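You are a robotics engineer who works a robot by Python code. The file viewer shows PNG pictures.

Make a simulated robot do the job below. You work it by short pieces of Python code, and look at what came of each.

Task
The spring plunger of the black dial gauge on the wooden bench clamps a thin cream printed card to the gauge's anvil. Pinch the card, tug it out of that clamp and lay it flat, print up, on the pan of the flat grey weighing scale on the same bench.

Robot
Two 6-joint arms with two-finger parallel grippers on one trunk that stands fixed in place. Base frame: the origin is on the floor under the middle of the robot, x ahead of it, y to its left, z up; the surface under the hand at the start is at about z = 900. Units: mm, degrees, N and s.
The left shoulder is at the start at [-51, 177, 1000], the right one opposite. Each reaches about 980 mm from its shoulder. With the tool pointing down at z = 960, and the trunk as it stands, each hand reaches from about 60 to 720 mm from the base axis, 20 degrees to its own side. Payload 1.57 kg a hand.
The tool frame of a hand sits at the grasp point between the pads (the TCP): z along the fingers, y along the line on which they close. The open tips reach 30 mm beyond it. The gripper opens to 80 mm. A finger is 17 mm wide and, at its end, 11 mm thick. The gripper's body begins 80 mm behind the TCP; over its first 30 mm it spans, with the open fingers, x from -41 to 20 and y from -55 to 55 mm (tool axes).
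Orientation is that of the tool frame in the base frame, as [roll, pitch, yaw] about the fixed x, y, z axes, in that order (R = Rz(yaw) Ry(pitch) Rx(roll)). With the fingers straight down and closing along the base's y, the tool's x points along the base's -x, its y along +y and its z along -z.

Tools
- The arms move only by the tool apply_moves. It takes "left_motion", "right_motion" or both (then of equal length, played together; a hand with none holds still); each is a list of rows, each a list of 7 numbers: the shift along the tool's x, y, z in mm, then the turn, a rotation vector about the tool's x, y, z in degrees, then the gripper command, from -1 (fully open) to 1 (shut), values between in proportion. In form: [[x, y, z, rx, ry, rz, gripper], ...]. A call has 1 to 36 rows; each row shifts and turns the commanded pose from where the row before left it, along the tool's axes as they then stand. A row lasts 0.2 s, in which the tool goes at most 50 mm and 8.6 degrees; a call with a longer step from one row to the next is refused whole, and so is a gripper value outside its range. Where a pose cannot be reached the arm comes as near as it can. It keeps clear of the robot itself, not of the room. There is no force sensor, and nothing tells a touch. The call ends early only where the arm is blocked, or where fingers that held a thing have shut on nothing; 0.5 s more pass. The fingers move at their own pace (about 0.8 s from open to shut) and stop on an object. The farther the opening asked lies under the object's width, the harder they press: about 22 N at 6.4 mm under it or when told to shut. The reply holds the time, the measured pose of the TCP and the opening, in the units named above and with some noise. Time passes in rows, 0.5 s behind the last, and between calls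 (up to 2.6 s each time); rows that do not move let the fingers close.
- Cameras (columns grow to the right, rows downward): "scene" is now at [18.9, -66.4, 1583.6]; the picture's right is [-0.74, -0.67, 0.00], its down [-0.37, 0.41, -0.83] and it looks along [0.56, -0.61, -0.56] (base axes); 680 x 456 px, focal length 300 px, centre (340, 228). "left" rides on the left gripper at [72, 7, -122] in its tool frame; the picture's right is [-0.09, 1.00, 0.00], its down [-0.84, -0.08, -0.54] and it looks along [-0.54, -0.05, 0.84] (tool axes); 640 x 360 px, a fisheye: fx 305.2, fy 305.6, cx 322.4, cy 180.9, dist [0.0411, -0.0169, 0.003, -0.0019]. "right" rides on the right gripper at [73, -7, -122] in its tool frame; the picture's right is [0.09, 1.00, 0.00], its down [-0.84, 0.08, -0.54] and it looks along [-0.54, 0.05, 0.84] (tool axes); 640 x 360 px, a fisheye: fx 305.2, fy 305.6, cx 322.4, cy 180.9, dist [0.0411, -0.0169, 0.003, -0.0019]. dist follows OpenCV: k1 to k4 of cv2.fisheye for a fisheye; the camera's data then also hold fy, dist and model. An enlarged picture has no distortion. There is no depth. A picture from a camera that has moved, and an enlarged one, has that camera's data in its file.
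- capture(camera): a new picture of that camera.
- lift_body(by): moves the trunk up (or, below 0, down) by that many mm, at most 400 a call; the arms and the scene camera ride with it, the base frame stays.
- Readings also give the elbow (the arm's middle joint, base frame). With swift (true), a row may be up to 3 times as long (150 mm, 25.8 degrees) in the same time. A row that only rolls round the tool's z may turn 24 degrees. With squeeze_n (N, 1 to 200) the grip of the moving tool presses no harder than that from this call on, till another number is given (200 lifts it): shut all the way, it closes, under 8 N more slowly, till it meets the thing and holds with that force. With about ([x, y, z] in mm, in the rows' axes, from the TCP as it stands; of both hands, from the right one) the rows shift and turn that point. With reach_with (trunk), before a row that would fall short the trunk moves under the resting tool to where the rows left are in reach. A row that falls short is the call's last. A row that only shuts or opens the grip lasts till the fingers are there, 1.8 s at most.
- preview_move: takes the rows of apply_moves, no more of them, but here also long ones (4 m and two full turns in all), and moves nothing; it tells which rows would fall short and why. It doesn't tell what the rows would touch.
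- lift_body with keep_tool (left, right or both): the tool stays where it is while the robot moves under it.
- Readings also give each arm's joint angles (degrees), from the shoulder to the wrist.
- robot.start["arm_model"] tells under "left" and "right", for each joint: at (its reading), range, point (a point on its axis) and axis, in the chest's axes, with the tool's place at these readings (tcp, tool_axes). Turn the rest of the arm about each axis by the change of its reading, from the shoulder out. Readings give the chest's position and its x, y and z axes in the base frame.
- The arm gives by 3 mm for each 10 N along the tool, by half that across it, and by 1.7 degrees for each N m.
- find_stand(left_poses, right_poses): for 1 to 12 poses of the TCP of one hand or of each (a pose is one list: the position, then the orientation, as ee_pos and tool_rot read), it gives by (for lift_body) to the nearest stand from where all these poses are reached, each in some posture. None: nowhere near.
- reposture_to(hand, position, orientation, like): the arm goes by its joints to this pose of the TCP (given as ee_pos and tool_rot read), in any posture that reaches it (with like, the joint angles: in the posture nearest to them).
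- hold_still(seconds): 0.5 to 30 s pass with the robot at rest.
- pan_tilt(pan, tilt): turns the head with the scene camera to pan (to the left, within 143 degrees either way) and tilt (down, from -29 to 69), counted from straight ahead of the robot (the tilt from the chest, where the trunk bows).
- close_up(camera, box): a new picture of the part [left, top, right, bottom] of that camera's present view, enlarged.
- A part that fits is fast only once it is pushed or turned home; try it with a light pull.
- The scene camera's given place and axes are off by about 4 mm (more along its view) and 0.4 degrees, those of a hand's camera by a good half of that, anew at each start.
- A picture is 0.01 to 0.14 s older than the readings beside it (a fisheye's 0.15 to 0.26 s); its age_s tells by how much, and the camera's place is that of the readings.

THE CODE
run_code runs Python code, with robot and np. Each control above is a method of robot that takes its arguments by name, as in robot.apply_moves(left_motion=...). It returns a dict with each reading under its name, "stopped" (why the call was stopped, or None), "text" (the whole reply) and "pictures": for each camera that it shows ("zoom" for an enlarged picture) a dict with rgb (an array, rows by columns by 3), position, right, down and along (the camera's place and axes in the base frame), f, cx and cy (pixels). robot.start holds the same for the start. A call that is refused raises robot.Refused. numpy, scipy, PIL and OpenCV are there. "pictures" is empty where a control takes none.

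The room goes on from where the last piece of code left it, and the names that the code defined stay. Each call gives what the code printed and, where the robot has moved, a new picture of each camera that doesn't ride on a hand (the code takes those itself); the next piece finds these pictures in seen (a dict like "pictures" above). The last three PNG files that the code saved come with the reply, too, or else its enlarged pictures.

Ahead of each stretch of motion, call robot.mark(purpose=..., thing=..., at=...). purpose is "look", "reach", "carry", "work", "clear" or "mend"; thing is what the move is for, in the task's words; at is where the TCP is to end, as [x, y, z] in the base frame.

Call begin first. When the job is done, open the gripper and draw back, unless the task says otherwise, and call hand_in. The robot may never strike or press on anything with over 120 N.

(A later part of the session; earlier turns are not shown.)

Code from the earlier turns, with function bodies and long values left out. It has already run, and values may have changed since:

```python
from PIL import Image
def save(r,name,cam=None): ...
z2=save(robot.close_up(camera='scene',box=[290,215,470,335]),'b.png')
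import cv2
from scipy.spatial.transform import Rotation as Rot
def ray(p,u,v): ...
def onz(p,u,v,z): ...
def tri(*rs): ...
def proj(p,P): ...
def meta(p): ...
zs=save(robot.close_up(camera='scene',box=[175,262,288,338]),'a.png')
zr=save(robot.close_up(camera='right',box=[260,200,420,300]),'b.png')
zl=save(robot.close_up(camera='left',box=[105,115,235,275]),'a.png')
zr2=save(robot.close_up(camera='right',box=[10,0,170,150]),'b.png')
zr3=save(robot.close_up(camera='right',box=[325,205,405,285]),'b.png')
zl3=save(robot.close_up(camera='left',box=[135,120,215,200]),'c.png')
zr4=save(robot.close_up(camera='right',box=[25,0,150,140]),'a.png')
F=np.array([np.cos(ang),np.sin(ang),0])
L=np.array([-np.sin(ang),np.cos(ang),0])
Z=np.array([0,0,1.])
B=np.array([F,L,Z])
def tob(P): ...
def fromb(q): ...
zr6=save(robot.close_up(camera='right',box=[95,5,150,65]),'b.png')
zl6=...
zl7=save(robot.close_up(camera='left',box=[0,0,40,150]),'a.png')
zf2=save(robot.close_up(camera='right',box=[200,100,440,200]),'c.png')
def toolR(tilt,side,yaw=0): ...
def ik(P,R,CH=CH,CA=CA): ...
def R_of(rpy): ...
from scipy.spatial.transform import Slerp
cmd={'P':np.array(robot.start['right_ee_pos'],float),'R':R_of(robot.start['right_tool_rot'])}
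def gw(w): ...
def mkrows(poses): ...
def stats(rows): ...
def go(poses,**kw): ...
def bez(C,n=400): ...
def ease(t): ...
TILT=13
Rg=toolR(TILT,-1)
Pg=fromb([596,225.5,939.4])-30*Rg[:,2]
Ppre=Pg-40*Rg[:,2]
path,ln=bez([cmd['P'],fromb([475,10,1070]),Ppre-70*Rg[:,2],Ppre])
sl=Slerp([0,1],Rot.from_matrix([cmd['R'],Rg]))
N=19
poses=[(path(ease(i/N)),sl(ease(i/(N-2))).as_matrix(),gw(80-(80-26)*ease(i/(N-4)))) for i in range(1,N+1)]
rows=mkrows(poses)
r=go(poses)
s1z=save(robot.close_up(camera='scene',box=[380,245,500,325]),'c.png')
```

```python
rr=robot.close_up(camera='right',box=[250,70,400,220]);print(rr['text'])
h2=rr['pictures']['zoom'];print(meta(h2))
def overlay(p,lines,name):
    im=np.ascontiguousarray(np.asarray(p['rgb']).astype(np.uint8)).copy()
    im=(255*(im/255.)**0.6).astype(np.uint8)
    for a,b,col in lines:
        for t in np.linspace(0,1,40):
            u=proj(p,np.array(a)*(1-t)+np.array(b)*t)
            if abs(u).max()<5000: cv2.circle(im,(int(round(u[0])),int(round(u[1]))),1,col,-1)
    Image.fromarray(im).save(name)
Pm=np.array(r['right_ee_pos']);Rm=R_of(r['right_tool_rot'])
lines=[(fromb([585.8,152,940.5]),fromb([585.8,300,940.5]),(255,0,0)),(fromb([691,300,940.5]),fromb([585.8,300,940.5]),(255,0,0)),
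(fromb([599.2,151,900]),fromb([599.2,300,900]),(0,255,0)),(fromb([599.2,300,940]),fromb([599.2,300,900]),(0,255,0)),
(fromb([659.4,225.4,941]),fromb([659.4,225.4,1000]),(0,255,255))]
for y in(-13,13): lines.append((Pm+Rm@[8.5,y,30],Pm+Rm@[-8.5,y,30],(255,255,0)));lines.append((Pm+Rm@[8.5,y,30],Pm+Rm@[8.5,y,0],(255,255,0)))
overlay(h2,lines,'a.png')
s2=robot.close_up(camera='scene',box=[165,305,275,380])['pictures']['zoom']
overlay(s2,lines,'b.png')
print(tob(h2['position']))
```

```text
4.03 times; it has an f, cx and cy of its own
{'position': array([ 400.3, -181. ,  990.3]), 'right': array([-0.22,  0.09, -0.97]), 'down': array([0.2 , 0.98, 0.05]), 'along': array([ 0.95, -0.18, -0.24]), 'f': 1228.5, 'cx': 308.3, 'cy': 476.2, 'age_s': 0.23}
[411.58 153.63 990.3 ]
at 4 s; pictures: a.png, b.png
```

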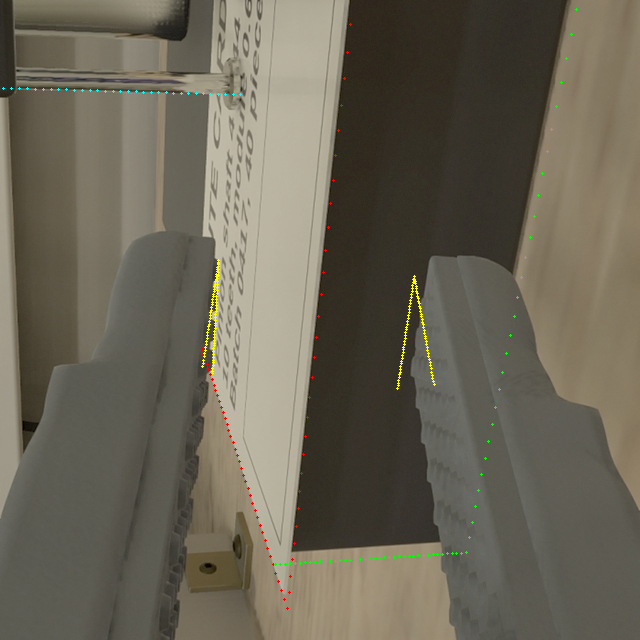

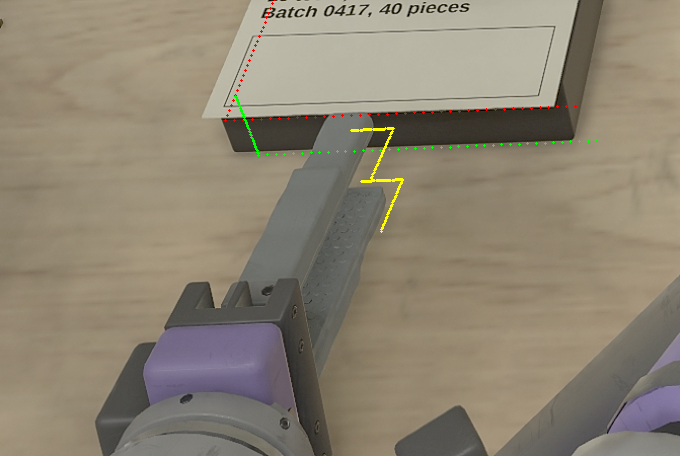

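```python
from scipy.optimize import least_squares
def blob(p,P,rad_mm=11):
    u=proj(p,P);g=np.asarray(p['rgb']).astype(float).mean(2)
    s=np.linalg.norm(proj(p,np.array(P)+L)-u); R_=int(max(5,rad_mm*s))
    for it in range(4):
        x,y=int(round(u[0])),int(round(u[1]))
        if not(R_<=x<g.shape[1]-R_ and R_<=y<g.shape[0]-R_): return None
        w=cv2.GaussianBlur(g[y-R_:y+R_+1,x-R_:x+R_+1],(0,0),1);m=np.median(w);k=np.clip((m-w)-0.45*(m-w.min()),0,None)
        yy,xx=np.mgrid[-R_:R_+1,-R_:R_+1];u=np.array([x+(k*xx).sum()/k.sum(),y+(k*yy).sum()/k.sum()])
    return u
def ref(p,u,v): return blob(p,onz(p,u,v,900))
h3=save(robot.close_up(camera='right',box=[280,170,360,270]),'a.png')
s3=save(robot.close_up(camera='scene',box=[120,255,233,331]),'b.png')
obs={
'NL':[('s',zs,(136,374)),('r',zr3,(556,492))],
'NR':[('s',zs,(483,362)),('r',zr3,(197,144)),('l',zl3,(165,154))],
'FR':[('s',zs,(523,185)),('r',zr,(175,316)),('l',zl,(201,257))],
'boxNL':[('s',zs,(156.5,362.5)),('r',zr3,(521,486)),('r',h2,(281,545))],
'boxNR':[('s',zs,(468,352)),('r',zr3,(199,177)),('l',zl3,(189,193))],
'boxFR':[('s',zs,(483.5,283.5)),('r',zr3,(64,258)),('l',zl3,(124,310))],
'boxFL':[('s',zs,(185,293.5)),('r',zr3,(393,552)),('r',h2,(244,440))],
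'tip':[('s',zs,(348.5,238)),('r',zr3,(142,468)),('l',zl3,(341,538)),('r',h2,(233,83))],
'bNR':[('s',zs,(501,396)),('r',zr3,(137,59)),('l',zl3,(226,126))],
'bNL':[('s',zs,(165,408)),('r',zr3,(482,394))],
'bFRt':[('s',zs,(549,79)),('r',zr,(61,383)),('l',zl,(149,354))],
'screw':[('s',zs,(575,168)),('r',zr,(91,288)),('l',zl,(184,262))],
'k1':[('s',s1z,ref(s1z,63,245)),('r',zr4,ref(zr4,566,499))],
'k2':[('s',s1z,ref(s1z,88,331)),('r',zr4,ref(zr4,611,440)),('l',zl6,(142,513))],
'k3':[('s',s1z,ref(s1z,106,422)),('r',zr2,ref(zr2,549,499)),('l',zl6,(141,455))],
'k4':[('r',zf2,ref(zf2,198,66)),('l',zl6,(301,437))],
'k5':[('r',zf2,ref(zf2,391,189)),('l',zl6,(448,498))],
'k6':[('r',zf2,ref(zf2,315,260)),('l',zl6,(437,556))],
'T':[('s',s1z,(431,334)),('r',zr4,(317,149))],
'd1':[('s',s1z,(390,356)),('r',zr4,(380,179))],
'd2':[('s',s1z,(272,360)),('r',zr6,(271,251))],
'd3':[('s',s1z,(260,324)),('r',zr6,(219,343))],
'd4':[('s',s1z,(375,320)),('r',zr4,(362,214))],
}
def cproj(p,P,e):
    d=np.array(P,float)-p['position']
    c=np.array([d@p['right'],d@p['down'],d@p['along']])
    c=Rot.from_rotvec(e[3:],degrees=True).apply(c-e[:3])
    return np.array([p['cx']+p['f']*c[0]/c[2],p['cy']+p['f']*c[1]/c[2]])
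P0=np.array(robot.start['right_ee_pos']);R0=R_of(robot.start['right_tool_rot'])
names=list(obs);ci={'s':0,'r':1,'l':2}
x0=np.r_[np.zeros(18),[8.5,1.5,30],np.concatenate([tri(*[ray(p,*u) for c,p,u in obs[n]])[0] for n in names])]
def res(x):
    E=x[:18].reshape(3,6);fx,fy,fz=x[18:21];X=x[21:].reshape(-1,3);o=[]
    for n,P in zip(names,X):
        for c,p,u in obs[n]: o+=list((cproj(p,P,E[ci[c]])-u)/(3 if p is h2 else 1.2))
    o+=list(E[0]/[4,4,6,.4,.4,.4])+list(E[1]/[2.2,2.2,3,.22,.22,.22])+list(E[2]/[2.2,2.2,3,.22,.22,.22])
    o+=[(fx-8.5)/.7,(fy-1.5)/1,(fz-30)/1.5]
    for sx,sy,u in [(-1,-1,(140,318)),(-1,1,(515,345)),(1,-1,(137,245)),(1,1,(530,279))]:
        o+=list((cproj(zf2,P0+R0@[sx*fx,sy*(40+fy),fz],E[1])-u)/3)
    for sx,sy,u in [(1,-1,(214,239)),(1,1,(429,256))]:
        o+=list((cproj(h2,Pm+Rm@[sx*fx,sy*(12.9+fy),fz],E[1])-u)/3)
    o+=list((cproj(s2,Pm+Rm@[fx,12.9+fy,fz],E[0])-(383,187))/2)
    zc=[X[names.index(n)][2] for n in ['NL','NR','FR','boxNL','boxNR','boxFR','boxFL']];o+=list((zc-np.mean(zc))/.4)
    zc=[X[names.index(n)][2] for n in ['k1','k2','k3','k4','k5','k6']];o+=list((zc-np.mean(zc))/.3)
    zc=[X[names.index(n)][2] for n in ['d1','d2','d3','d4']];o+=list((zc-np.mean(zc))/.3)
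    return np.array(o)
sol=least_squares(res,x0,loss='soft_l1');E=sol.x[:18].reshape(3,6);print(E,sol.x[18:21],np.sqrt(np.mean(res(sol.x)**2)))
for n,P in zip(names,sol.x[21:].reshape(-1,3)): print(n,tob(P))
```

```text
[[-0.55 -0.62 -0.25 -0.18 -0.46  0.44]
 [-0.72  1.17  3.96  0.17 -0.02 -0.14]
 [-0.05  2.08 -0.08  0.1   0.01  0.01]] [ 8.8   1.14 29.39] 3.9905261956009976
NL [588.59 301.03 941.06]
NR [588.3  153.22 940.92]
FR [693.62 152.87 941.09]
boxNL [594.17 293.79 941.01]
boxNR [593.82 161.   941.12]
boxFR [632.34 160.75 941.19]
boxFL [632.37 293.78 941.01]
tip [660.98 226.81 942.4 ]
bNR [601.72 152.65 901.16]
bNL [602.5  302.91 899.51]
bFRt [769.3  152.14 940.05]
screw [740.74 138.48 903.85]
k1 [ 737.66 -239.99  899.97]
k2 [ 674.18 -240.56  899.95]
k3 [ 613.81 -236.64  900.02]
k4 [ 504.31 -123.32  899.97]
k5 [467.07  -8.04 899.97]
k6 [527.08  -3.69 899.98]
T [ 645.65 -409.83  920.21]
d1 [ 634.21 -384.9   918.57]
d2 [ 633.91 -324.58  918.59]
d3 [ 657.91 -324.28  918.56]
d4 [ 658.05 -385.51  918.57]
at 4 s; pictures: a.png, b.png
```

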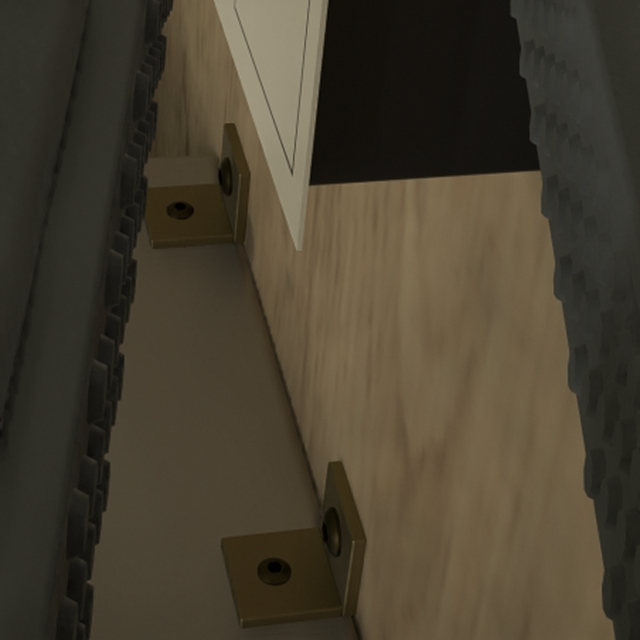

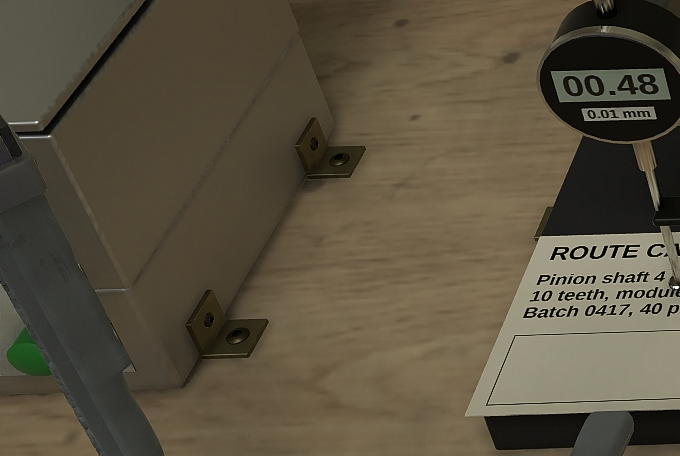

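```python
X=sol.x[21:].reshape(-1,3)
for n,P in zip(names,X):
    for c_,p,u in obs[n]:
        e=cproj(p,P,E[ci[c_]])-u
        if np.abs(e).max()>3: print('outlier',n,c_,e)
cmd['P']=Pm.copy()
Pg=cmd['P']+42.0*Rg[:,2]
Pa=cmd['P'].copy()
robot.mark(purpose='reach',thing='thin cream printed card',at=[float(v) for v in Pg])
r=go([(Pa+(Pg-Pa)*ease(i/6),Rg,gw(26)) for i in range(1,7)])
h4=save(robot.close_up(camera='right',box=[270,70,390,190]),'a.png')
s4=save(robot.close_up(camera='scene',box=[165,300,278,376]),'b.png')
l4=save(robot.close_up(camera='left',box=[135,100,255,200]),'c.png')
```

```text
outlier k3 r [-58.6   20.41]
time: 5.9
left_ee_pos: [450.9, -40.1, 1207.5]
left_tool_rot: [180.0, 0.0, -180.0]
left_width: 80.0
left_joint angles: [-26.1, 21.4, 0.0, 56.9, -3.4, 83.0, 26.4]
left_elbow: [104.4, 123.5, 1303.9]
right_ee_pos: [562.2, -239.6, 947.3]
right_tool_rot: [-102.8, -0.1, -134.7]
right_width: 25.8
right_joint angles: [-10.8, 28.4, 0.0, 140.4, -81.0, 54.9, 0.3]
right_elbow: [149.0, -145.1, 1276.9]
right joints allow a turn about the tool's z of: [170.0, -170.0]
trunk travel left (down, up): [-282.0, 46.0]
chest position: [-80.4, -0.3, 1004.0]
chest axes: [[0.9908, 0.0, -0.1351], [0.0, 1.0, 0.0], [0.1351, 0.0, 0.9908]]
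head pan, tilt: [-47.8, 33.9]
bench TCP [567.75 226.13 947.3 ] err [-1.61 -0.84  0.65] rot err [-0.1 -0.2  0.1] stopped None
at 6 s; pictures: scene, a.png, b.png, c.png
```

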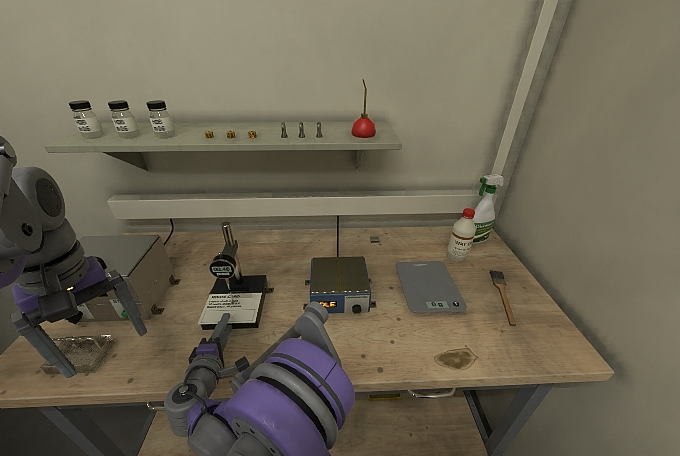

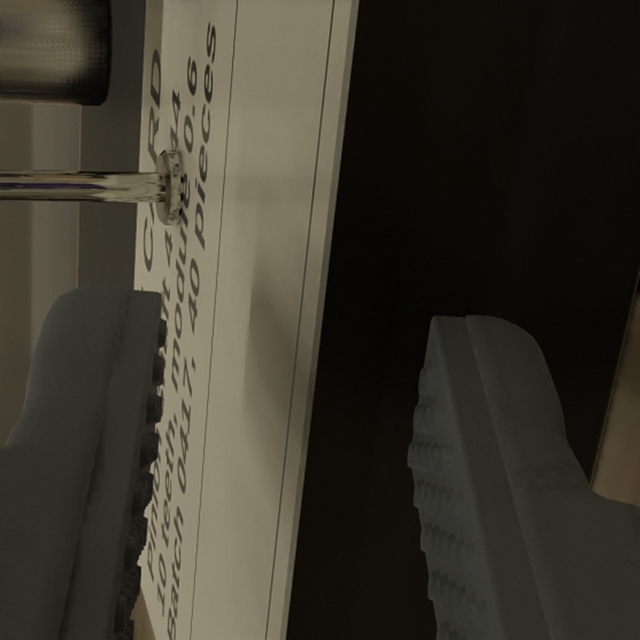

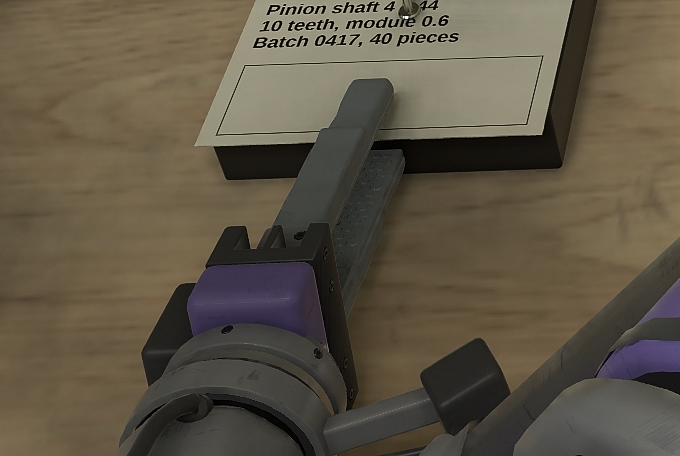

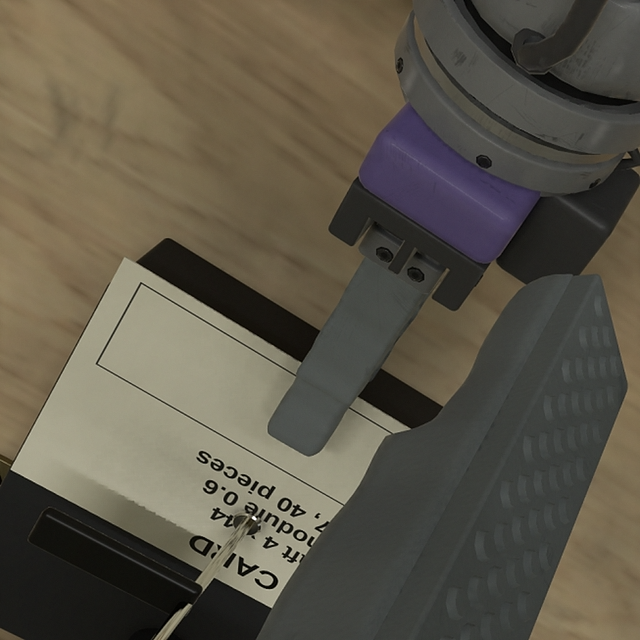

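```python
def fix(p,c):
    e=E[ci[c]];A=np.array([p['right'],p['down'],p['along']]);q=dict(p)
    q['position']=p['position']+A.T@e[:3];A2=Rot.from_rotvec(e[3:],degrees=True).as_matrix()@A
    q['right'],q['down'],q['along']=A2;return q
Pm=np.array(r['right_ee_pos']);Rm=R_of(r['right_tool_rot'])
lines=[(fromb([588.3,153,941]),fromb([588.6,301,941]),(255,0,0)),(fromb([602,152,900]),fromb([602,302,900]),(0,255,0)),(fromb([602,152,940]),fromb([602,302,940]),(0,255,0))]
for y in(-14,14): lines.append((Pm+Rm@[8.5,y,30],Pm+Rm@[-8.5,y,30],(255,255,0)));lines.append((Pm+Rm@[8.5,y,30],Pm+Rm@[8.5,y,0],(255,255,0)))
overlay(fix(h4,'r'),lines,'a.png');overlay(fix(s4,'s'),lines,'b.png');overlay(fix(l4,'l'),lines,'c.png')
```

```text
at 6 s; pictures: a.png, b.png, c.png
```

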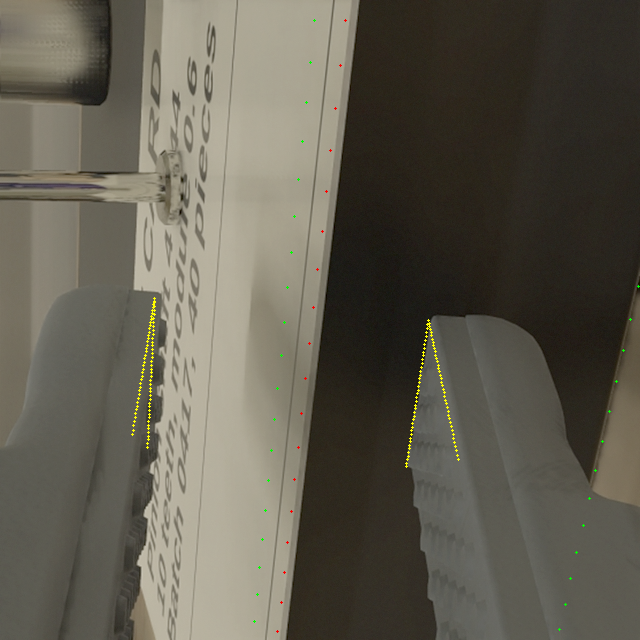

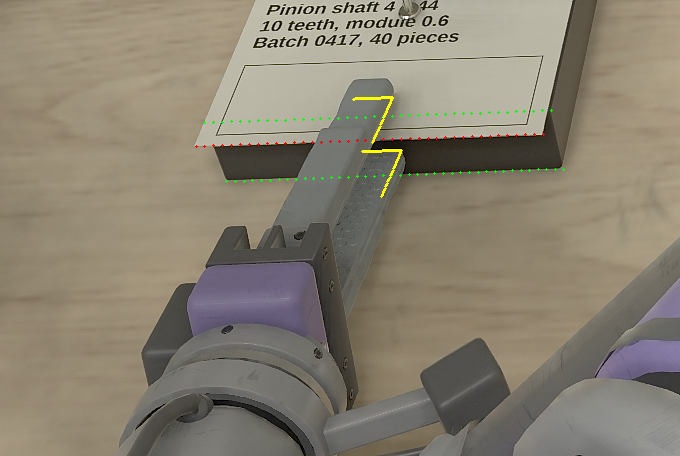

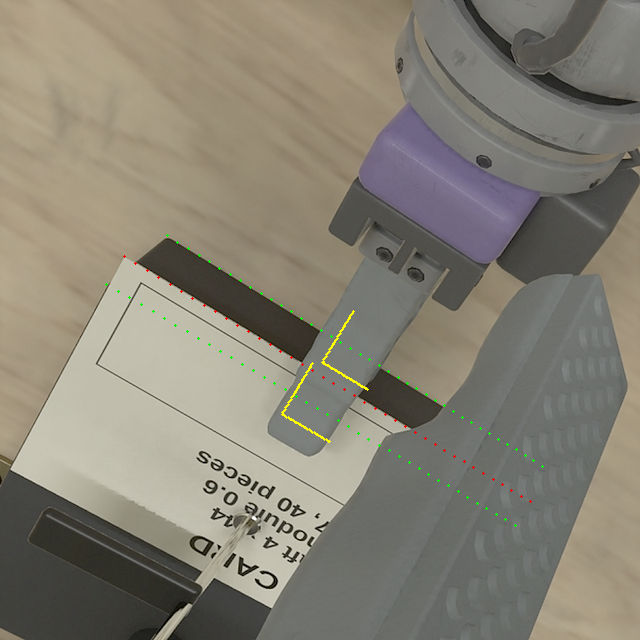

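```python
cmd['P']=Pm.copy()
Pg=Pm+2.2*F-1.6*Z
robot.mark(purpose='reach',thing='thin cream printed card',at=[float(v) for v in Pg])
r=go([(Pg,Rg,gw(16)),(Pg,Rg,1)])
h5=save(robot.close_up(camera='right',box=[270,70,390,190]),'a.png')
s5=save(robot.close_up(camera='scene',box=[165,255,300,350]),'b.png')
l5=save(robot.close_up(camera='left',box=[135,100,255,200]),'c.png')
```

```text
time: 6.6
left_ee_pos: [450.7, -40.0, 1207.5]
left_tool_rot: [180.0, 0.0, -180.0]
left_width: 80.0
left_joint angles: [-26.1, 21.4, 0.0, 57.0, -3.4, 83.0, 26.4]
left_elbow: [99.3, 121.3, 1301.5]
right_ee_pos: [565.4, -242.9, 945.5]
right_tool_rot: [-102.5, -0.1, -134.7]
right_width: 1.9
right_joint angles: [-10.6, 29.0, 0.0, 140.7, -81.5, 54.6, 0.5]
right_elbow: [152.6, -144.9, 1274.4]
right joints allow a turn about the tool's z of: [170.0, -170.0]
trunk travel left (down, up): [-282.0, 46.0]
chest position: [-80.5, -0.2, 1004.0]
chest axes: [[0.9909, 0.0, -0.1349], [0.0, 1.0, -0.0001], [0.1349, 0.0001, 0.9909]]
head pan, tilt: [-47.8, 33.9]
bench TCP [572.35 226.05 945.5 ] err [ 2.4  -0.09 -0.2 ] rot err [-0.1 -0.5  0.1] stopped None
at 7 s; pictures: scene, a.png, b.png, c.png
```

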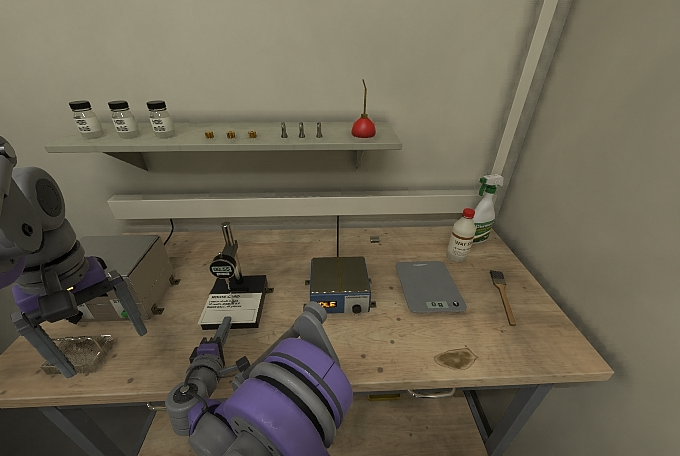

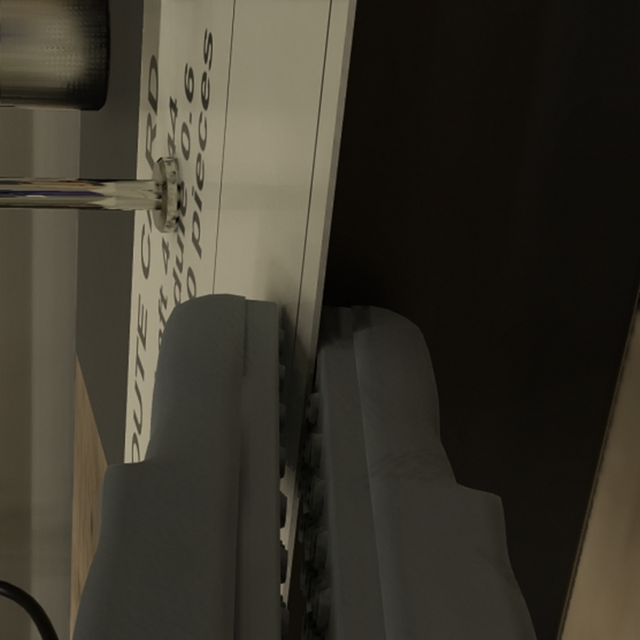

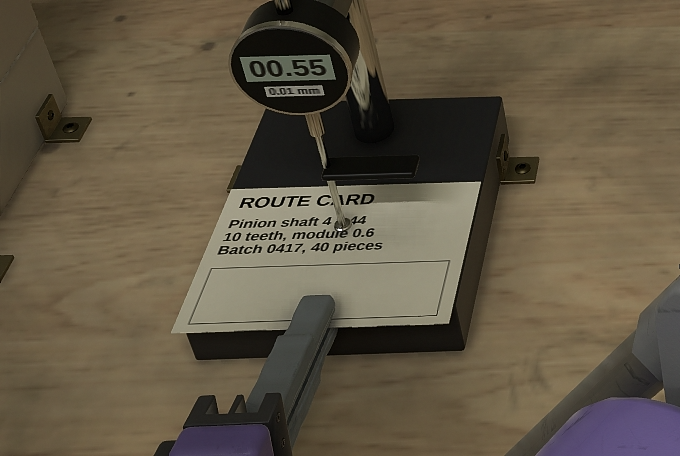

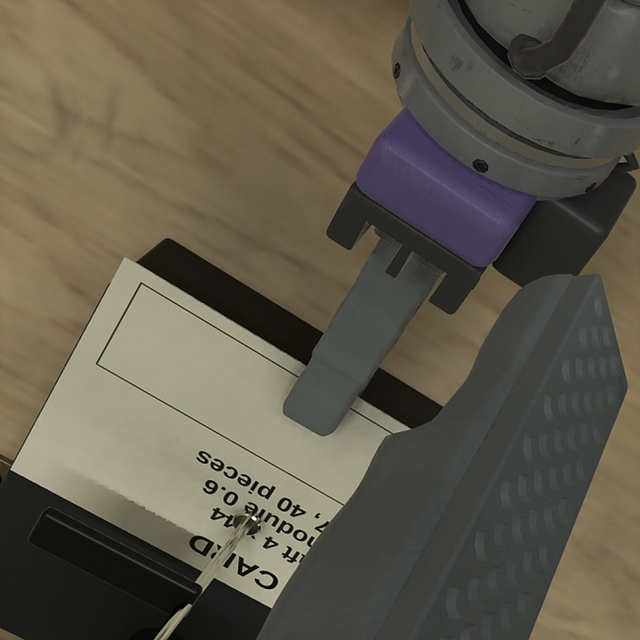

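```python
Pa=np.array(r['right_ee_pos']);cmd['P']=Pa.copy()
Pt=Pa-60*F
robot.mark(purpose='work',thing='thin cream printed card',at=[float(v) for v in Pt])
r=go([(Pa+(Pt-Pa)*ease(i/8),Rg,1) for i in range(1,9)])
h6=save(robot.capture(camera='right'),'a.png')
s6=save(robot.close_up(camera='scene',box=[150,250,315,365]),'b.png')
l6=save(robot.close_up(camera='left',box=[120,90,255,225]),'c.png')
```

```text
time: 8.5
left_ee_pos: [450.8, -40.1, 1207.5]
left_tool_rot: [180.0, 0.0, -180.0]
left_width: 80.0
left_joint angles: [-26.1, 21.4, 0.0, 56.9, -3.4, 83.0, 26.4]
left_elbow: [104.3, 121.0, 1300.3]
right_ee_pos: [522.5, -200.1, 945.3]
right_tool_rot: [-102.4, -0.1, -134.7]
right_width: 1.2
right_joint angles: [-17.0, 26.4, 0.0, 144.5, -82.2, 61.0, 1.7]
right_elbow: [133.7, -133.1, 1286.2]
right joints allow a turn about the tool's z of: [170.0, -170.0]
trunk travel left (down, up): [-282.0, 46.0]
chest position: [-80.5, -0.2, 1003.9]
chest axes: [[0.9908, 0.0, -0.135], [0.0, 1.0, -0.0001], [0.135, 0.0001, 0.9908]]
head pan, tilt: [-47.8, 33.9]
bench TCP [511.75 226.19 945.3 ] err [-0.6   0.14 -0.2 ] rot err [-0.1 -0.6  0.1] stopped None
at 9 s; pictures: scene, a.png, b.png, c.png
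```

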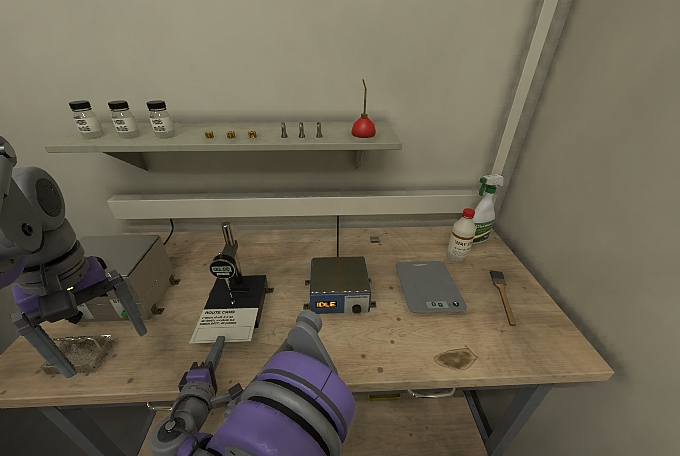

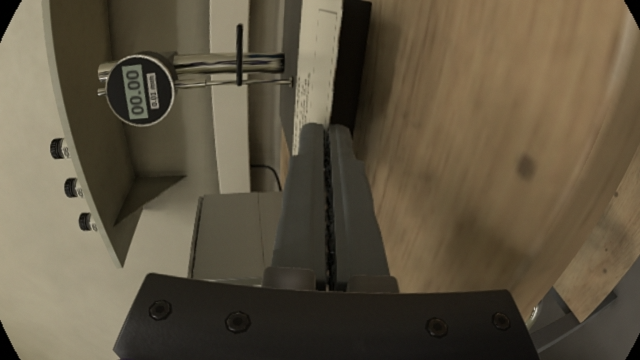

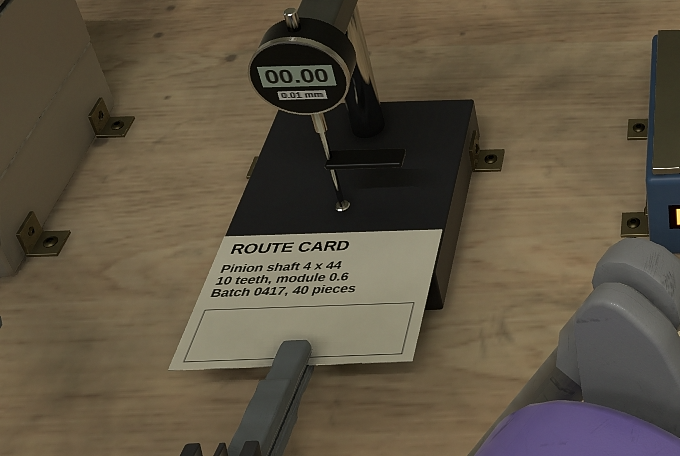

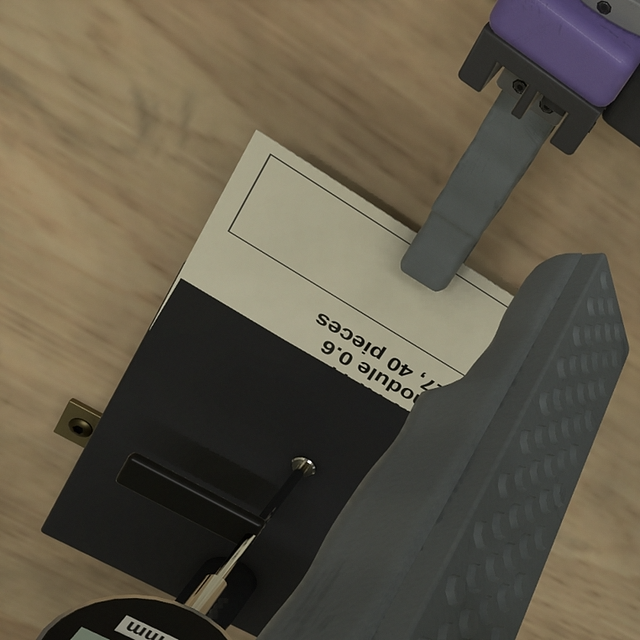

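```python
l7=save(robot.close_up(camera='left',box=[120,90,255,225]),'a.png')
h7=save(robot.close_up(camera='right',box=[230,0,410,180]),'b.png')
s7=save(robot.close_up(camera='scene',box=[290,235,410,325]),'c.png')
s6f=fix(s6,'s')
print([tob(onz(s6f,*q,941)) for q in [(168,369),(413,361),(442,229),(224,236)]])
print('demag top',*[tob(tri(ray(fix(z2,'s'),*a),ray(fix(zl7,'l'),*b))[0]) for a,b in [((252,357),(238,509)),((82,294),(322,606))]])
Pa=np.array(r['right_ee_pos']);cmd['P']=Pa.copy()
Rp=toolR(22,-1)
SC_L=-354.5;SC_Z=918.6
Pab=fromb([700,SC_L,SC_Z+62])-30*Rp[:,2]
a=tob(Pa);b=tob(Pab)
path,ln=bez([Pa,fromb([a[0]-25,a[1],1090]),fromb([540,-60,1090]),fromb([b[0]-50,b[1],1110]),Pab])
N=30
def trap(t,k=0.25):
    v=1/(1-k)
    return v*t*t/(2*k) if t<k else (1-v*(1-t)**2/(2*k) if t>1-k else v*(t-k/2))
poses=[]
for i in range(1,N+1):
    u=trap(i/N);tl=13+15*ease(u/0.5)-6*ease((u-0.65)/0.35)
    poses.append((path(u),toolR(tl,-1),1))
rows=mkrows(poses);stats(rows)
for P,R,g in poses:
    j,el,w0,w=ik(P,R);print(tob(P).round(0),j.round(0),'far edge',tob(P+124*R[:,2]).round(0))
print(robot.preview_move(right_motion=rows)['text'])
```

```text
[array([533.13, 302.31, 941.  ]), array([531.89, 153.52, 941.  ]), array([637.58, 153.72, 941.  ]), array([637.98, 301.88, 941.  ])]
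demag top [ 630.2  -117.93  929.12] [648.7    5.88 980.23]
30 rows; steps [ 2.  6. 10. 15. 19. 23. 27. 31. 31. 31. 31. 31. 31. 31. 31. 31. 31. 31.
 31. 31. 31. 31. 31. 27. 23. 19. 15. 10.  6.  2.] turns [0.  0.  0.1 0.3 0.5 0.9 1.3 1.7 1.9 2.  1.9 1.7 1.4 0.9 0.3 0.  0.  0.
 0.1 0.6 0.9 1.1 1.1 0.9 0.6 0.4 0.2 0.1 0.  0. ]
[511. 226. 947.] [-17.  26.   0. 144. -81.  61.   1.] far edge [632. 226. 919.]
[510. 226. 953.] [-17.  25.   0. 143. -81.  61.   1.] far edge [631. 226. 926.]
[509. 224. 964.] [-17.  23.   0. 141. -81.  61.   1.] far edge [630. 224. 936.]
[507. 220. 977.] [-17.  20.   0. 139. -81.  61.   1.] far edge [628. 220. 949.]
[506. 211. 994.] [-17.  16.   0. 136. -80.  61.   1.] far edge [627. 211. 964.]
[ 506.  196. 1011.] [-16.  11.   0. 133. -79.  60.   0.] far edge [626. 196. 979.]
[ 508.  174. 1027.] [-14.   6.   0. 130. -78.  58.  -1.] far edge [627. 174. 992.]
[ 511.  147. 1041.] [-11.   0.   0. 126. -75.  55.  -3.] far edge [ 629.  147. 1003.]
[ 516.  118. 1051.] [ -7.  -5.   0. 122. -72.  52.  -6.] far edge [ 633.  118. 1009.]
[ 521.   88. 1060.] [ -3. -10.   0. 119. -68.  48.  -9.] far edge [ 636.   88. 1014.]
[ 527.   58. 1066.] [  2. -15.   0. 115. -63.  44. -14.] far edge [ 640.   58. 1016.]
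[ 533.   28. 1071.] [  8. -18.   0. 112. -58.  39. -20.] far edge [ 645.   28. 1018.]
[ 539.   -2. 1075.] [ 14. -21.   0. 110. -51.  35. -28.] far edge [ 650.   -2. 1019.]
[ 546.  -32. 1078.] [ 21. -23.   0. 108. -43.  31. -37.] far edge [ 656.  -32. 1020.]
[ 554.  -63. 1080.] [ 27. -24.   0. 108. -32.  27. -49.] far edge [ 663.  -63. 1022.]
[ 561.  -93. 1081.] [ 34. -24.   0. 108. -19.  24. -63.] far edge [ 671.  -93. 1023.]
[ 569. -123. 1081.] [ 41. -23.   0. 109.  -4.  22. -80.] far edge [ 679. -123. 1023.]
[ 578. -153. 1080.] [ 47. -21.   0. 110.  11.  23. -96.] far edge [ 687. -153. 1022.]
[ 587. -183. 1079.] [  53.  -18.    0.  112.   24.   25. -110.] far edge [ 696. -183. 1021.]
[ 596. -213. 1076.] [  58.  -15.    0.  115.   34.   27. -121.] far edge [ 706. -213. 1019.]
[ 606. -242. 1071.] [  63.  -10.    0.  118.   42.   29. -130.] far edge [ 717. -242. 1016.]
[ 617. -270. 1065.] [  67.   -6.    0.  121.   49.   31. -137.] far edge [ 729. -270. 1012.]
[ 628. -297. 1056.] [  70.   -1.    0.  124.   54.   33. -142.] far edge [ 741. -297. 1005.]
[ 639. -320. 1046.] [  72.    4.    0.  127.   57.   34. -146.] far edge [ 753. -320.  996.]
[ 649. -336. 1033.] [  73.    9.    0.  130.   59.   34. -148.] far edge [ 764. -336.  985.]
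[ 658. -347. 1020.] [  74.   12.    0.  133.   60.   35. -149.] far edge [ 772. -347.  973.]
[ 664. -352. 1009.] [  74.   15.    0.  135.   60.   35. -149.] far edge [ 779. -352.  962.]
[ 669. -354.  999.] [  74.   17.    0.  136.   60.   34. -149.] far edge [ 784. -354.  953.]
[ 671. -354.  994.] [  73.   18.    0.  137.   60.   34. -149.] far edge [ 786. -354.  947.]
[ 672. -354.  992.] [  73.   18.    0.  138.   60.   34. -149.] far edge [ 787. -354.  945.]
right hand would fall short: row 18, 19, 20, 21, 22, 23, 24, 25, 26, 27 (row 18: the arm would meet the robot's body; short by 5.0 mm and 0.0 degrees; another posture of the arm reaches the last pose; with reach_with the robot looks for a place from which the rows are in reach)
at 9 s; pictures: scene, a.png, b.png, c.png
```

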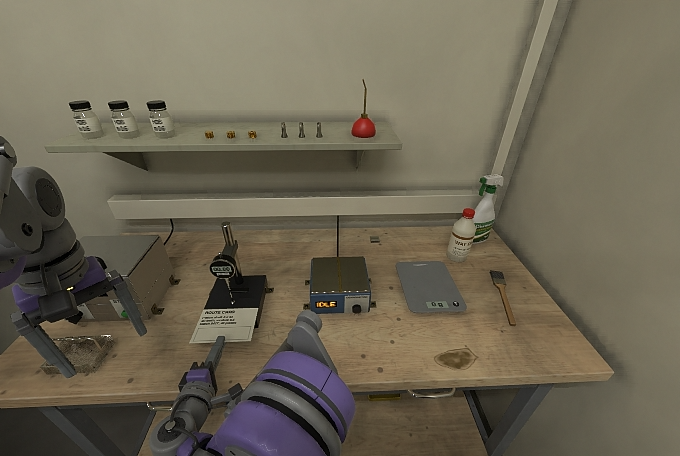

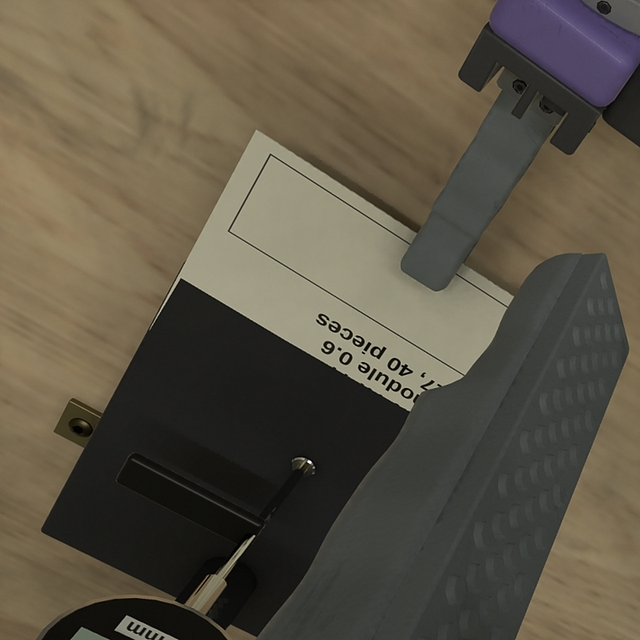

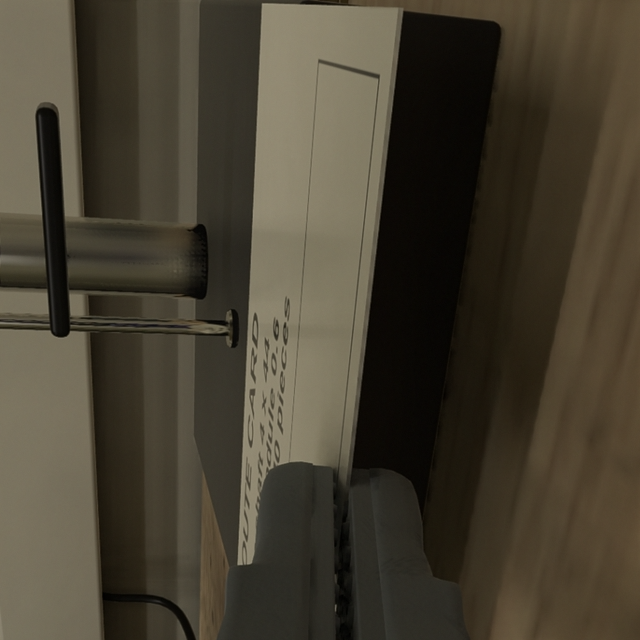

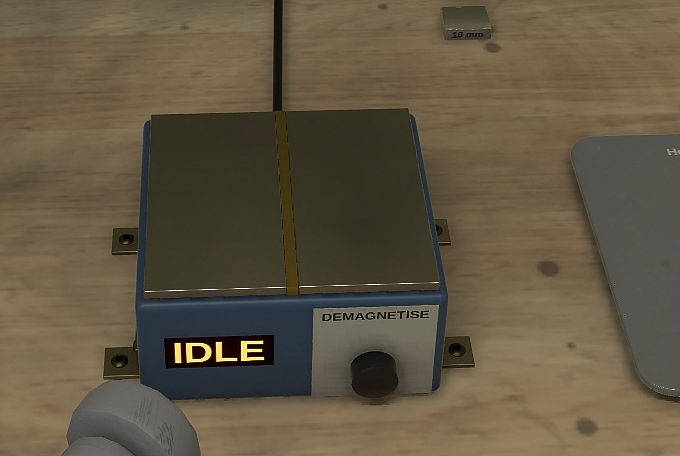

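```python
print('NR now',*[tob(tri(ray(s6f,413,361),ray(fix(l7,'l'),256,129),ray(fix(h7,'r'),399,8))[0])],'tip',tob(Pa+30*R_of(r['right_tool_rot'])[:,2]))
def carry(C,tmid,tend,N=32,show=False):
    path,ln=bez([Pa]+[fromb(c) for c in C]+[Pab])
    poses=[]
    for i in range(1,N+1):
        u=trap(i/N);tl=13+(tmid-13)*ease(u/0.5)-(tmid-tend)*ease((u-0.65)/0.35)
        poses.append((path(u),toolR(tl,-1),1))
    rows=mkrows(poses)
    if show:
        stats(rows)
        for P,R,g in poses:
            j,el,w0,w=ik(P,R);print(tob(P).round(0),j.round(0),'far edge',tob(P+124*R[:,2]).round(0),'to left tip',round(np.linalg.norm(w-np.array([451,-90,1177]))))
    print(robot.preview_move(right_motion=rows)['text'])
    return poses
poses=carry([[485,226,1075],[560,40,1100],[700,-110,1100],[672,SC_L,1110]],28,22,show=True)
```

```text
NR now [533.87 153.4  939.75] tip [541.05 226.23 938.86]
32 rows; steps [ 2.  6.  9. 13. 17. 20. 24. 28. 30. 30. 30. 30. 30. 30. 30. 30. 30. 30.
 30. 30. 30. 30. 30. 30. 28. 24. 20. 17. 13.  9.  6.  2.] turns [0.  0.  0.1 0.2 0.4 0.7 1.  1.5 1.8 1.9 1.9 1.8 1.5 1.2 0.8 0.3 0.  0.
 0.  0.  0.4 0.7 1.  1.1 1.  0.8 0.5 0.3 0.2 0.1 0.  0. ]
[511. 226. 947.] [-17.  26.   0. 144. -81.  61.   1.] far edge [632. 226. 919.] to left tip 202
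[510. 226. 953.] [-17.  25.   0. 143. -81.  61.   1.] far edge [631. 226. 925.] to left tip 197
[509. 225. 962.] [-17.  23.   0. 141. -81.  61.   1.] far edge [630. 225. 934.] to left tip 190
[508. 222. 974.] [-17.  21.   0. 139. -81.  61.   1.] far edge [628. 222. 946.] to left tip 179
[507. 216. 990.] [-17.  17.   0. 137. -81.  61.   1.] far edge [628. 216. 961.] to left tip 167
[ 509.  205. 1007.] [-16.  13.   0. 133. -80.  60.   0.] far edge [629. 205. 976.] to left tip 153
[ 514.  188. 1024.] [-14.   9.   0. 130. -78.  58.  -1.] far edge [633. 188. 991.] to left tip 141
[ 522.  166. 1040.] [-12.   4.   0. 126. -76.  56.  -2.] far edge [ 640.  166. 1003.] to left tip 135
[ 532.  141. 1052.] [ -8.  -1.   0. 123. -73.  52.  -5.] far edge [ 649.  141. 1013.] to left tip 139
[ 543.  115. 1062.] [ -4.  -5.   0. 119. -70.  48.  -8.] far edge [ 659.  115. 1019.] to left tip 151
[ 555.   89. 1070.] [  1.  -8.   0. 116. -66.  44. -12.] far edge [ 669.   89. 1023.] to left tip 170
[ 566.   62. 1076.] [  6. -10.   0. 113. -61.  40. -18.] far edge [ 680.   62. 1025.] to left tip 193
[ 578.   35. 1081.] [ 12. -12.   0. 111. -55.  36. -24.] far edge [ 690.   35. 1027.] to left tip 219
[ 590.    8. 1085.] [ 17. -13.   0. 110. -48.  33. -32.] far edge [ 700.    8. 1029.] to left tip 246
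[ 601.  -19. 1088.] [ 23. -13.   0. 109. -40.  29. -40.] far edge [ 711.  -19. 1030.] to left tip 275
[ 612.  -47. 1090.] [ 28. -13.   0. 109. -31.  26. -50.] far edge [ 721.  -47. 1031.] to left tip 303
[ 622.  -75. 1091.] [ 33. -13.   0. 109. -21.  24. -61.] far edge [ 732.  -75. 1032.] to left tip 332
[ 632. -103. 1091.] [ 38. -11.   0. 109. -10.  23. -74.] far edge [ 741. -103. 1033.] to left tip 362
[ 641. -132. 1091.] [ 43. -10.   0. 110.   2.  22. -87.] far edge [ 750. -132. 1032.] to left tip 391
[ 649. -160. 1089.] [ 48.  -8.   0. 111.  14.  23. -99.] far edge [ 758. -160. 1031.] to left tip 421
[ 656. -189. 1087.] [  53.   -6.    0.  113.   24.   24. -110.] far edge [ 766. -189. 1029.] to left tip 450
[ 662. -218. 1083.] [  57.   -4.    0.  114.   33.   25. -119.] far edge [ 773. -218. 1027.] to left tip 479
[ 667. -247. 1078.] [  61.   -1.    0.  117.   40.   27. -128.] far edge [ 778. -247. 1024.] to left tip 508
[ 670. -276. 1070.] [  65.    2.    0.  120.   47.   29. -135.] far edge [ 783. -276. 1018.] to left tip 537
[ 672. -302. 1060.] [  68.    5.    0.  123.   52.   31. -141.] far edge [ 786. -302. 1010.] to left tip 563
[ 673. -323. 1048.] [  70.    9.    0.  126.   56.   32. -144.] far edge [ 787. -323.  999.] to left tip 585
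[ 673. -338. 1034.] [  72.   11.    0.  129.   58.   33. -147.] far edge [ 788. -338.  987.] to left tip 601
[ 673. -348. 1021.] [  73.   14.    0.  132.   59.   34. -148.] far edge [ 787. -348.  974.] to left tip 612
[ 672. -352. 1008.] [  73.   16.    0.  134.   60.   34. -148.] far edge [ 787. -352.  962.] to left tip 618
[ 672. -354.  999.] [  73.   17.    0.  136.   60.   34. -149.] far edge [ 787. -354.  953.] to left tip 621
[ 672. -354.  994.] [  73.   18.    0.  137.   60.   34. -149.] far edge [ 787. -354.  947.] to left tip 623
[ 672. -354.  992.] [  73.   18.    0.  138.   60.   34. -149.] far edge [ 787. -354.  945.] to left tip 623
every row is in reach
at 9 s; pictures: scene
```

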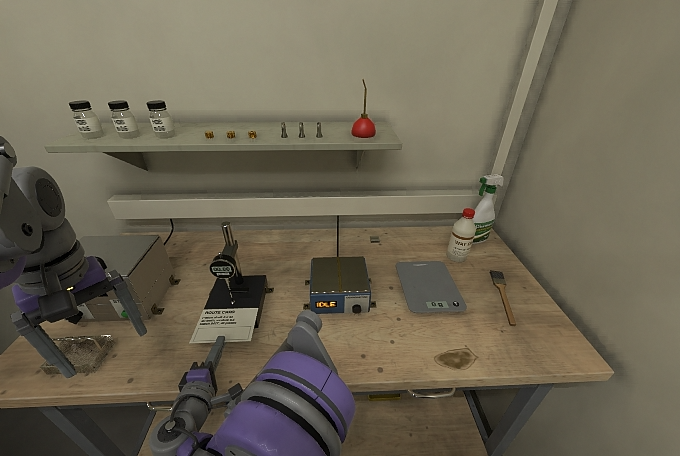

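```python
poses=carry([[455,226,1075],[490,20,1100],[745,-80,1100],[672,SC_L,1110]],28,22,show=True)
s1f=fix(s1z,'s');z4f=fix(zr4,'r')
print([tob(onz(s1f,*q,917)) for q in [(91,125),(160,345),(230,387),(450,380),(490,345),(372,118),(330,91),(130,96)]])
print([tob(onz(z4f,*q,917)) for q in [(330,98),(555,308),(575,388),(465,538),(415,545),(185,392),(165,335),(252,92)]])
```

```text
32 rows; steps [ 2.  6.  9. 13. 17. 21. 25. 28. 30. 30. 30. 30. 30. 30. 30. 30. 30. 30.
 30. 30. 30. 30. 30. 30. 28. 25. 21. 17. 13.  9.  6.  2.] turns [0.  0.  0.1 0.2 0.4 0.7 1.  1.5 1.8 1.9 1.9 1.8 1.5 1.2 0.8 0.3 0.  0.
 0.  0.  0.4 0.7 1.  1.1 1.  0.8 0.5 0.3 0.2 0.1 0.  0. ]
[511. 226. 947.] [-17.  26.   0. 144. -82.  61.   1.] far edge [632. 226. 919.] to left tip 202
[509. 226. 952.] [-17.  25.   0. 143. -82.  61.   1.] far edge [630. 226. 924.] to left tip 198
[505. 225. 961.] [-18.  23.   0. 142. -81.  62.   1.] far edge [626. 225. 933.] to left tip 192
[501. 222. 973.] [-18.  21.   0. 140. -81.  62.   1.] far edge [621. 222. 945.] to left tip 184
[496. 216. 988.] [-18.  17.   0. 137. -81.  62.   1.] far edge [617. 216. 959.] to left tip 174
[ 493.  205. 1005.] [-18.  13.   0. 135. -80.  62.   1.] far edge [613. 205. 975.] to left tip 164
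[ 493.  187. 1023.] [-17.   8.   0. 131. -79.  61.   0.] far edge [612. 187. 990.] to left tip 155
[ 497.  164. 1039.] [-15.   2.   0. 127. -77.  59.  -1.] far edge [ 616.  164. 1003.] to left tip 151
[ 505.  139. 1052.] [-11.  -3.   0. 123. -74.  55.  -4.] far edge [ 623.  139. 1013.] to left tip 154
[ 517.  112. 1062.] [ -7.  -8.   0. 119. -71.  51.  -7.] far edge [ 633.  112. 1019.] to left tip 164
[ 529.   86. 1070.] [ -1. -11.   0. 116. -67.  47. -11.] far edge [ 644.   86. 1023.] to left tip 179
[ 543.   60. 1076.] [  4. -14.   0. 113. -62.  42. -16.] far edge [ 656.   60. 1026.] to left tip 199
[ 557.   33. 1081.] [ 10. -15.   0. 111. -56.  38. -22.] far edge [ 669.   33. 1028.] to left tip 222
[ 572.    7. 1085.] [ 16. -16.   0. 109. -49.  34. -30.] far edge [ 683.    7. 1029.] to left tip 247
[ 586.  -19. 1088.] [ 22. -16.   0. 108. -41.  30. -39.] far edge [ 696.  -19. 1030.] to left tip 274
[ 601.  -46. 1090.] [ 27. -15.   0. 108. -32.  27. -49.] far edge [ 710.  -46. 1031.] to left tip 301
[ 614.  -73. 1091.] [ 33. -14.   0. 109. -22.  24. -60.] far edge [ 724.  -73. 1033.] to left tip 329
[ 627. -100. 1091.] [ 38. -12.   0. 109. -11.  23. -72.] far edge [ 737. -100. 1033.] to left tip 358
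[ 639. -128. 1091.] [ 43. -10.   0. 110.   1.  22. -85.] far edge [ 749. -128. 1032.] to left tip 387
[ 650. -157. 1089.] [ 47.  -8.   0. 111.  12.  23. -97.] far edge [ 759. -157. 1031.] to left tip 417
[ 659. -185. 1086.] [  52.   -6.    0.  112.   22.   24. -108.] far edge [ 769. -185. 1029.] to left tip 447
[ 667. -214. 1083.] [  56.   -3.    0.  114.   31.   25. -118.] far edge [ 778. -214. 1027.] to left tip 476
[ 673. -244. 1077.] [  60.   -0.    0.  117.   39.   27. -127.] far edge [ 784. -244. 1023.] to left tip 506
[ 676. -273. 1069.] [  64.    3.    0.  120.   46.   28. -134.] far edge [ 789. -273. 1017.] to left tip 535
[ 677. -299. 1059.] [  67.    6.    0.  123.   52.   30. -140.] far edge [ 791. -299. 1009.] to left tip 561
[ 677. -321. 1047.] [  70.    9.    0.  126.   55.   32. -144.] far edge [ 791. -321.  999.] to left tip 583
[ 675. -337. 1034.] [  72.   12.    0.  129.   58.   33. -146.] far edge [ 790. -337.  987.] to left tip 600
[ 674. -347. 1021.] [  73.   14.    0.  132.   59.   34. -148.] far edge [ 789. -347.  974.] to left tip 611
[ 673. -352. 1009.] [  73.   16.    0.  134.   60.   34. -148.] far edge [ 788. -352.  962.] to left tip 618
[ 672. -354.  999.] [  73.   17.    0.  136.   60.   34. -149.] far edge [ 787. -354.  953.] to left tip 621
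[ 672. -354.  994.] [  73.   18.    0.  137.   60.   34. -149.] far edge [ 787. -354.  947.] to left tip 623
[ 672. -354.  992.] [  73.   18.    0.  138.   60.   34. -149.] far edge [ 787. -354.  945.] to left tip 623
every row is in reach
[array([ 817.51, -270.3 ,  917.  ]), array([ 647.66, -270.05,  917.  ]), array([ 619.21, -298.36,  917.  ]), array([ 618.65, -410.1 ,  917.  ]), array([ 640.14, -439.48,  917.  ]), array([ 816.78, -440.17,  917.  ]), array([ 842.53, -423.11,  917.  ]), array([ 842.89, -299.6 ,  917.  ])]
[array([ 620.2 , -414.56,  917.  ]), array([ 620.28, -296.67,  917.  ]), array([ 652.04, -267.31,  917.  ]), array([ 806.32, -268.37,  917.  ]), array([ 839.55, -289.36,  917.  ]), array([ 842.83, -424.4 ,  917.  ]), array([ 813.58, -440.73,  917.  ]), array([ 647.79, -440.56,  917.  ])]
at 9 s; pictures: scene
```

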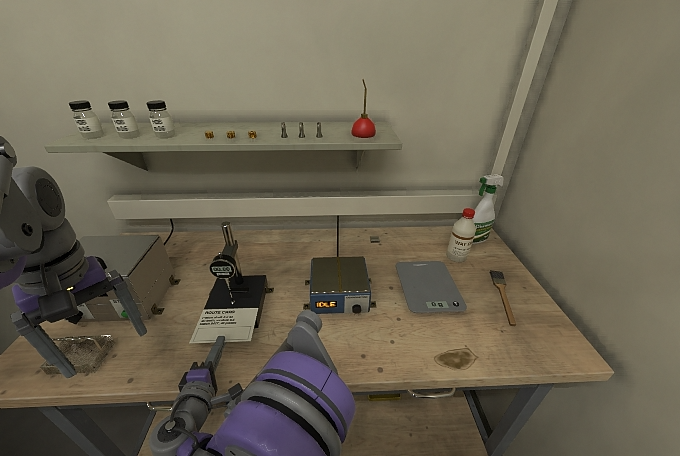

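```python
robot.mark(purpose='carry',thing='thin cream printed card',at=[float(v) for v in Pab])
r=go(poses)
h8=save(robot.capture(camera='right'),'a.png')
s8=save(robot.close_up(camera='scene',box=[370,235,505,325]),'b.png')
h8z=save(robot.close_up(camera='right',box=[230,0,450,200]),'c.png')
```

```text
time: 15.3
left_ee_pos: [450.9, -40.1, 1207.5]
left_tool_rot: [180.0, 0.0, -180.0]
left_width: 80.0
left_joint angles: [-26.1, 21.4, 0.0, 56.9, -3.4, 83.0, 26.4]
left_elbow: [104.3, 121.0, 1300.3]
right_ee_pos: [227.9, -726.1, 990.6]
right_tool_rot: [-112.3, -0.1, -134.6]
right_width: 0.2
right_joint angles: [73.2, 18.7, 0.0, 137.6, 59.5, 34.4, -148.4]
right_elbow: [20.4, -282.6, 1316.9]
right joints allow a turn about the tool's z of: [320.0, -20.0]
trunk travel left (down, up): [-282.0, 46.0]
chest position: [-80.4, -0.3, 1004.0]
chest axes: [[0.9908, 0.0, -0.1351], [0.0, 1.0, 0.0], [0.1351, 0.0, 0.9908]]
head pan, tilt: [-47.8, 33.9]
bench TCP [ 673.35 -354.63  990.6 ] err [ 1.16 -0.13 -1.24] rot err [-0.1  0.3  0.2] stopped None
at 15 s; pictures: scene, a.png, b.png, c.png
```

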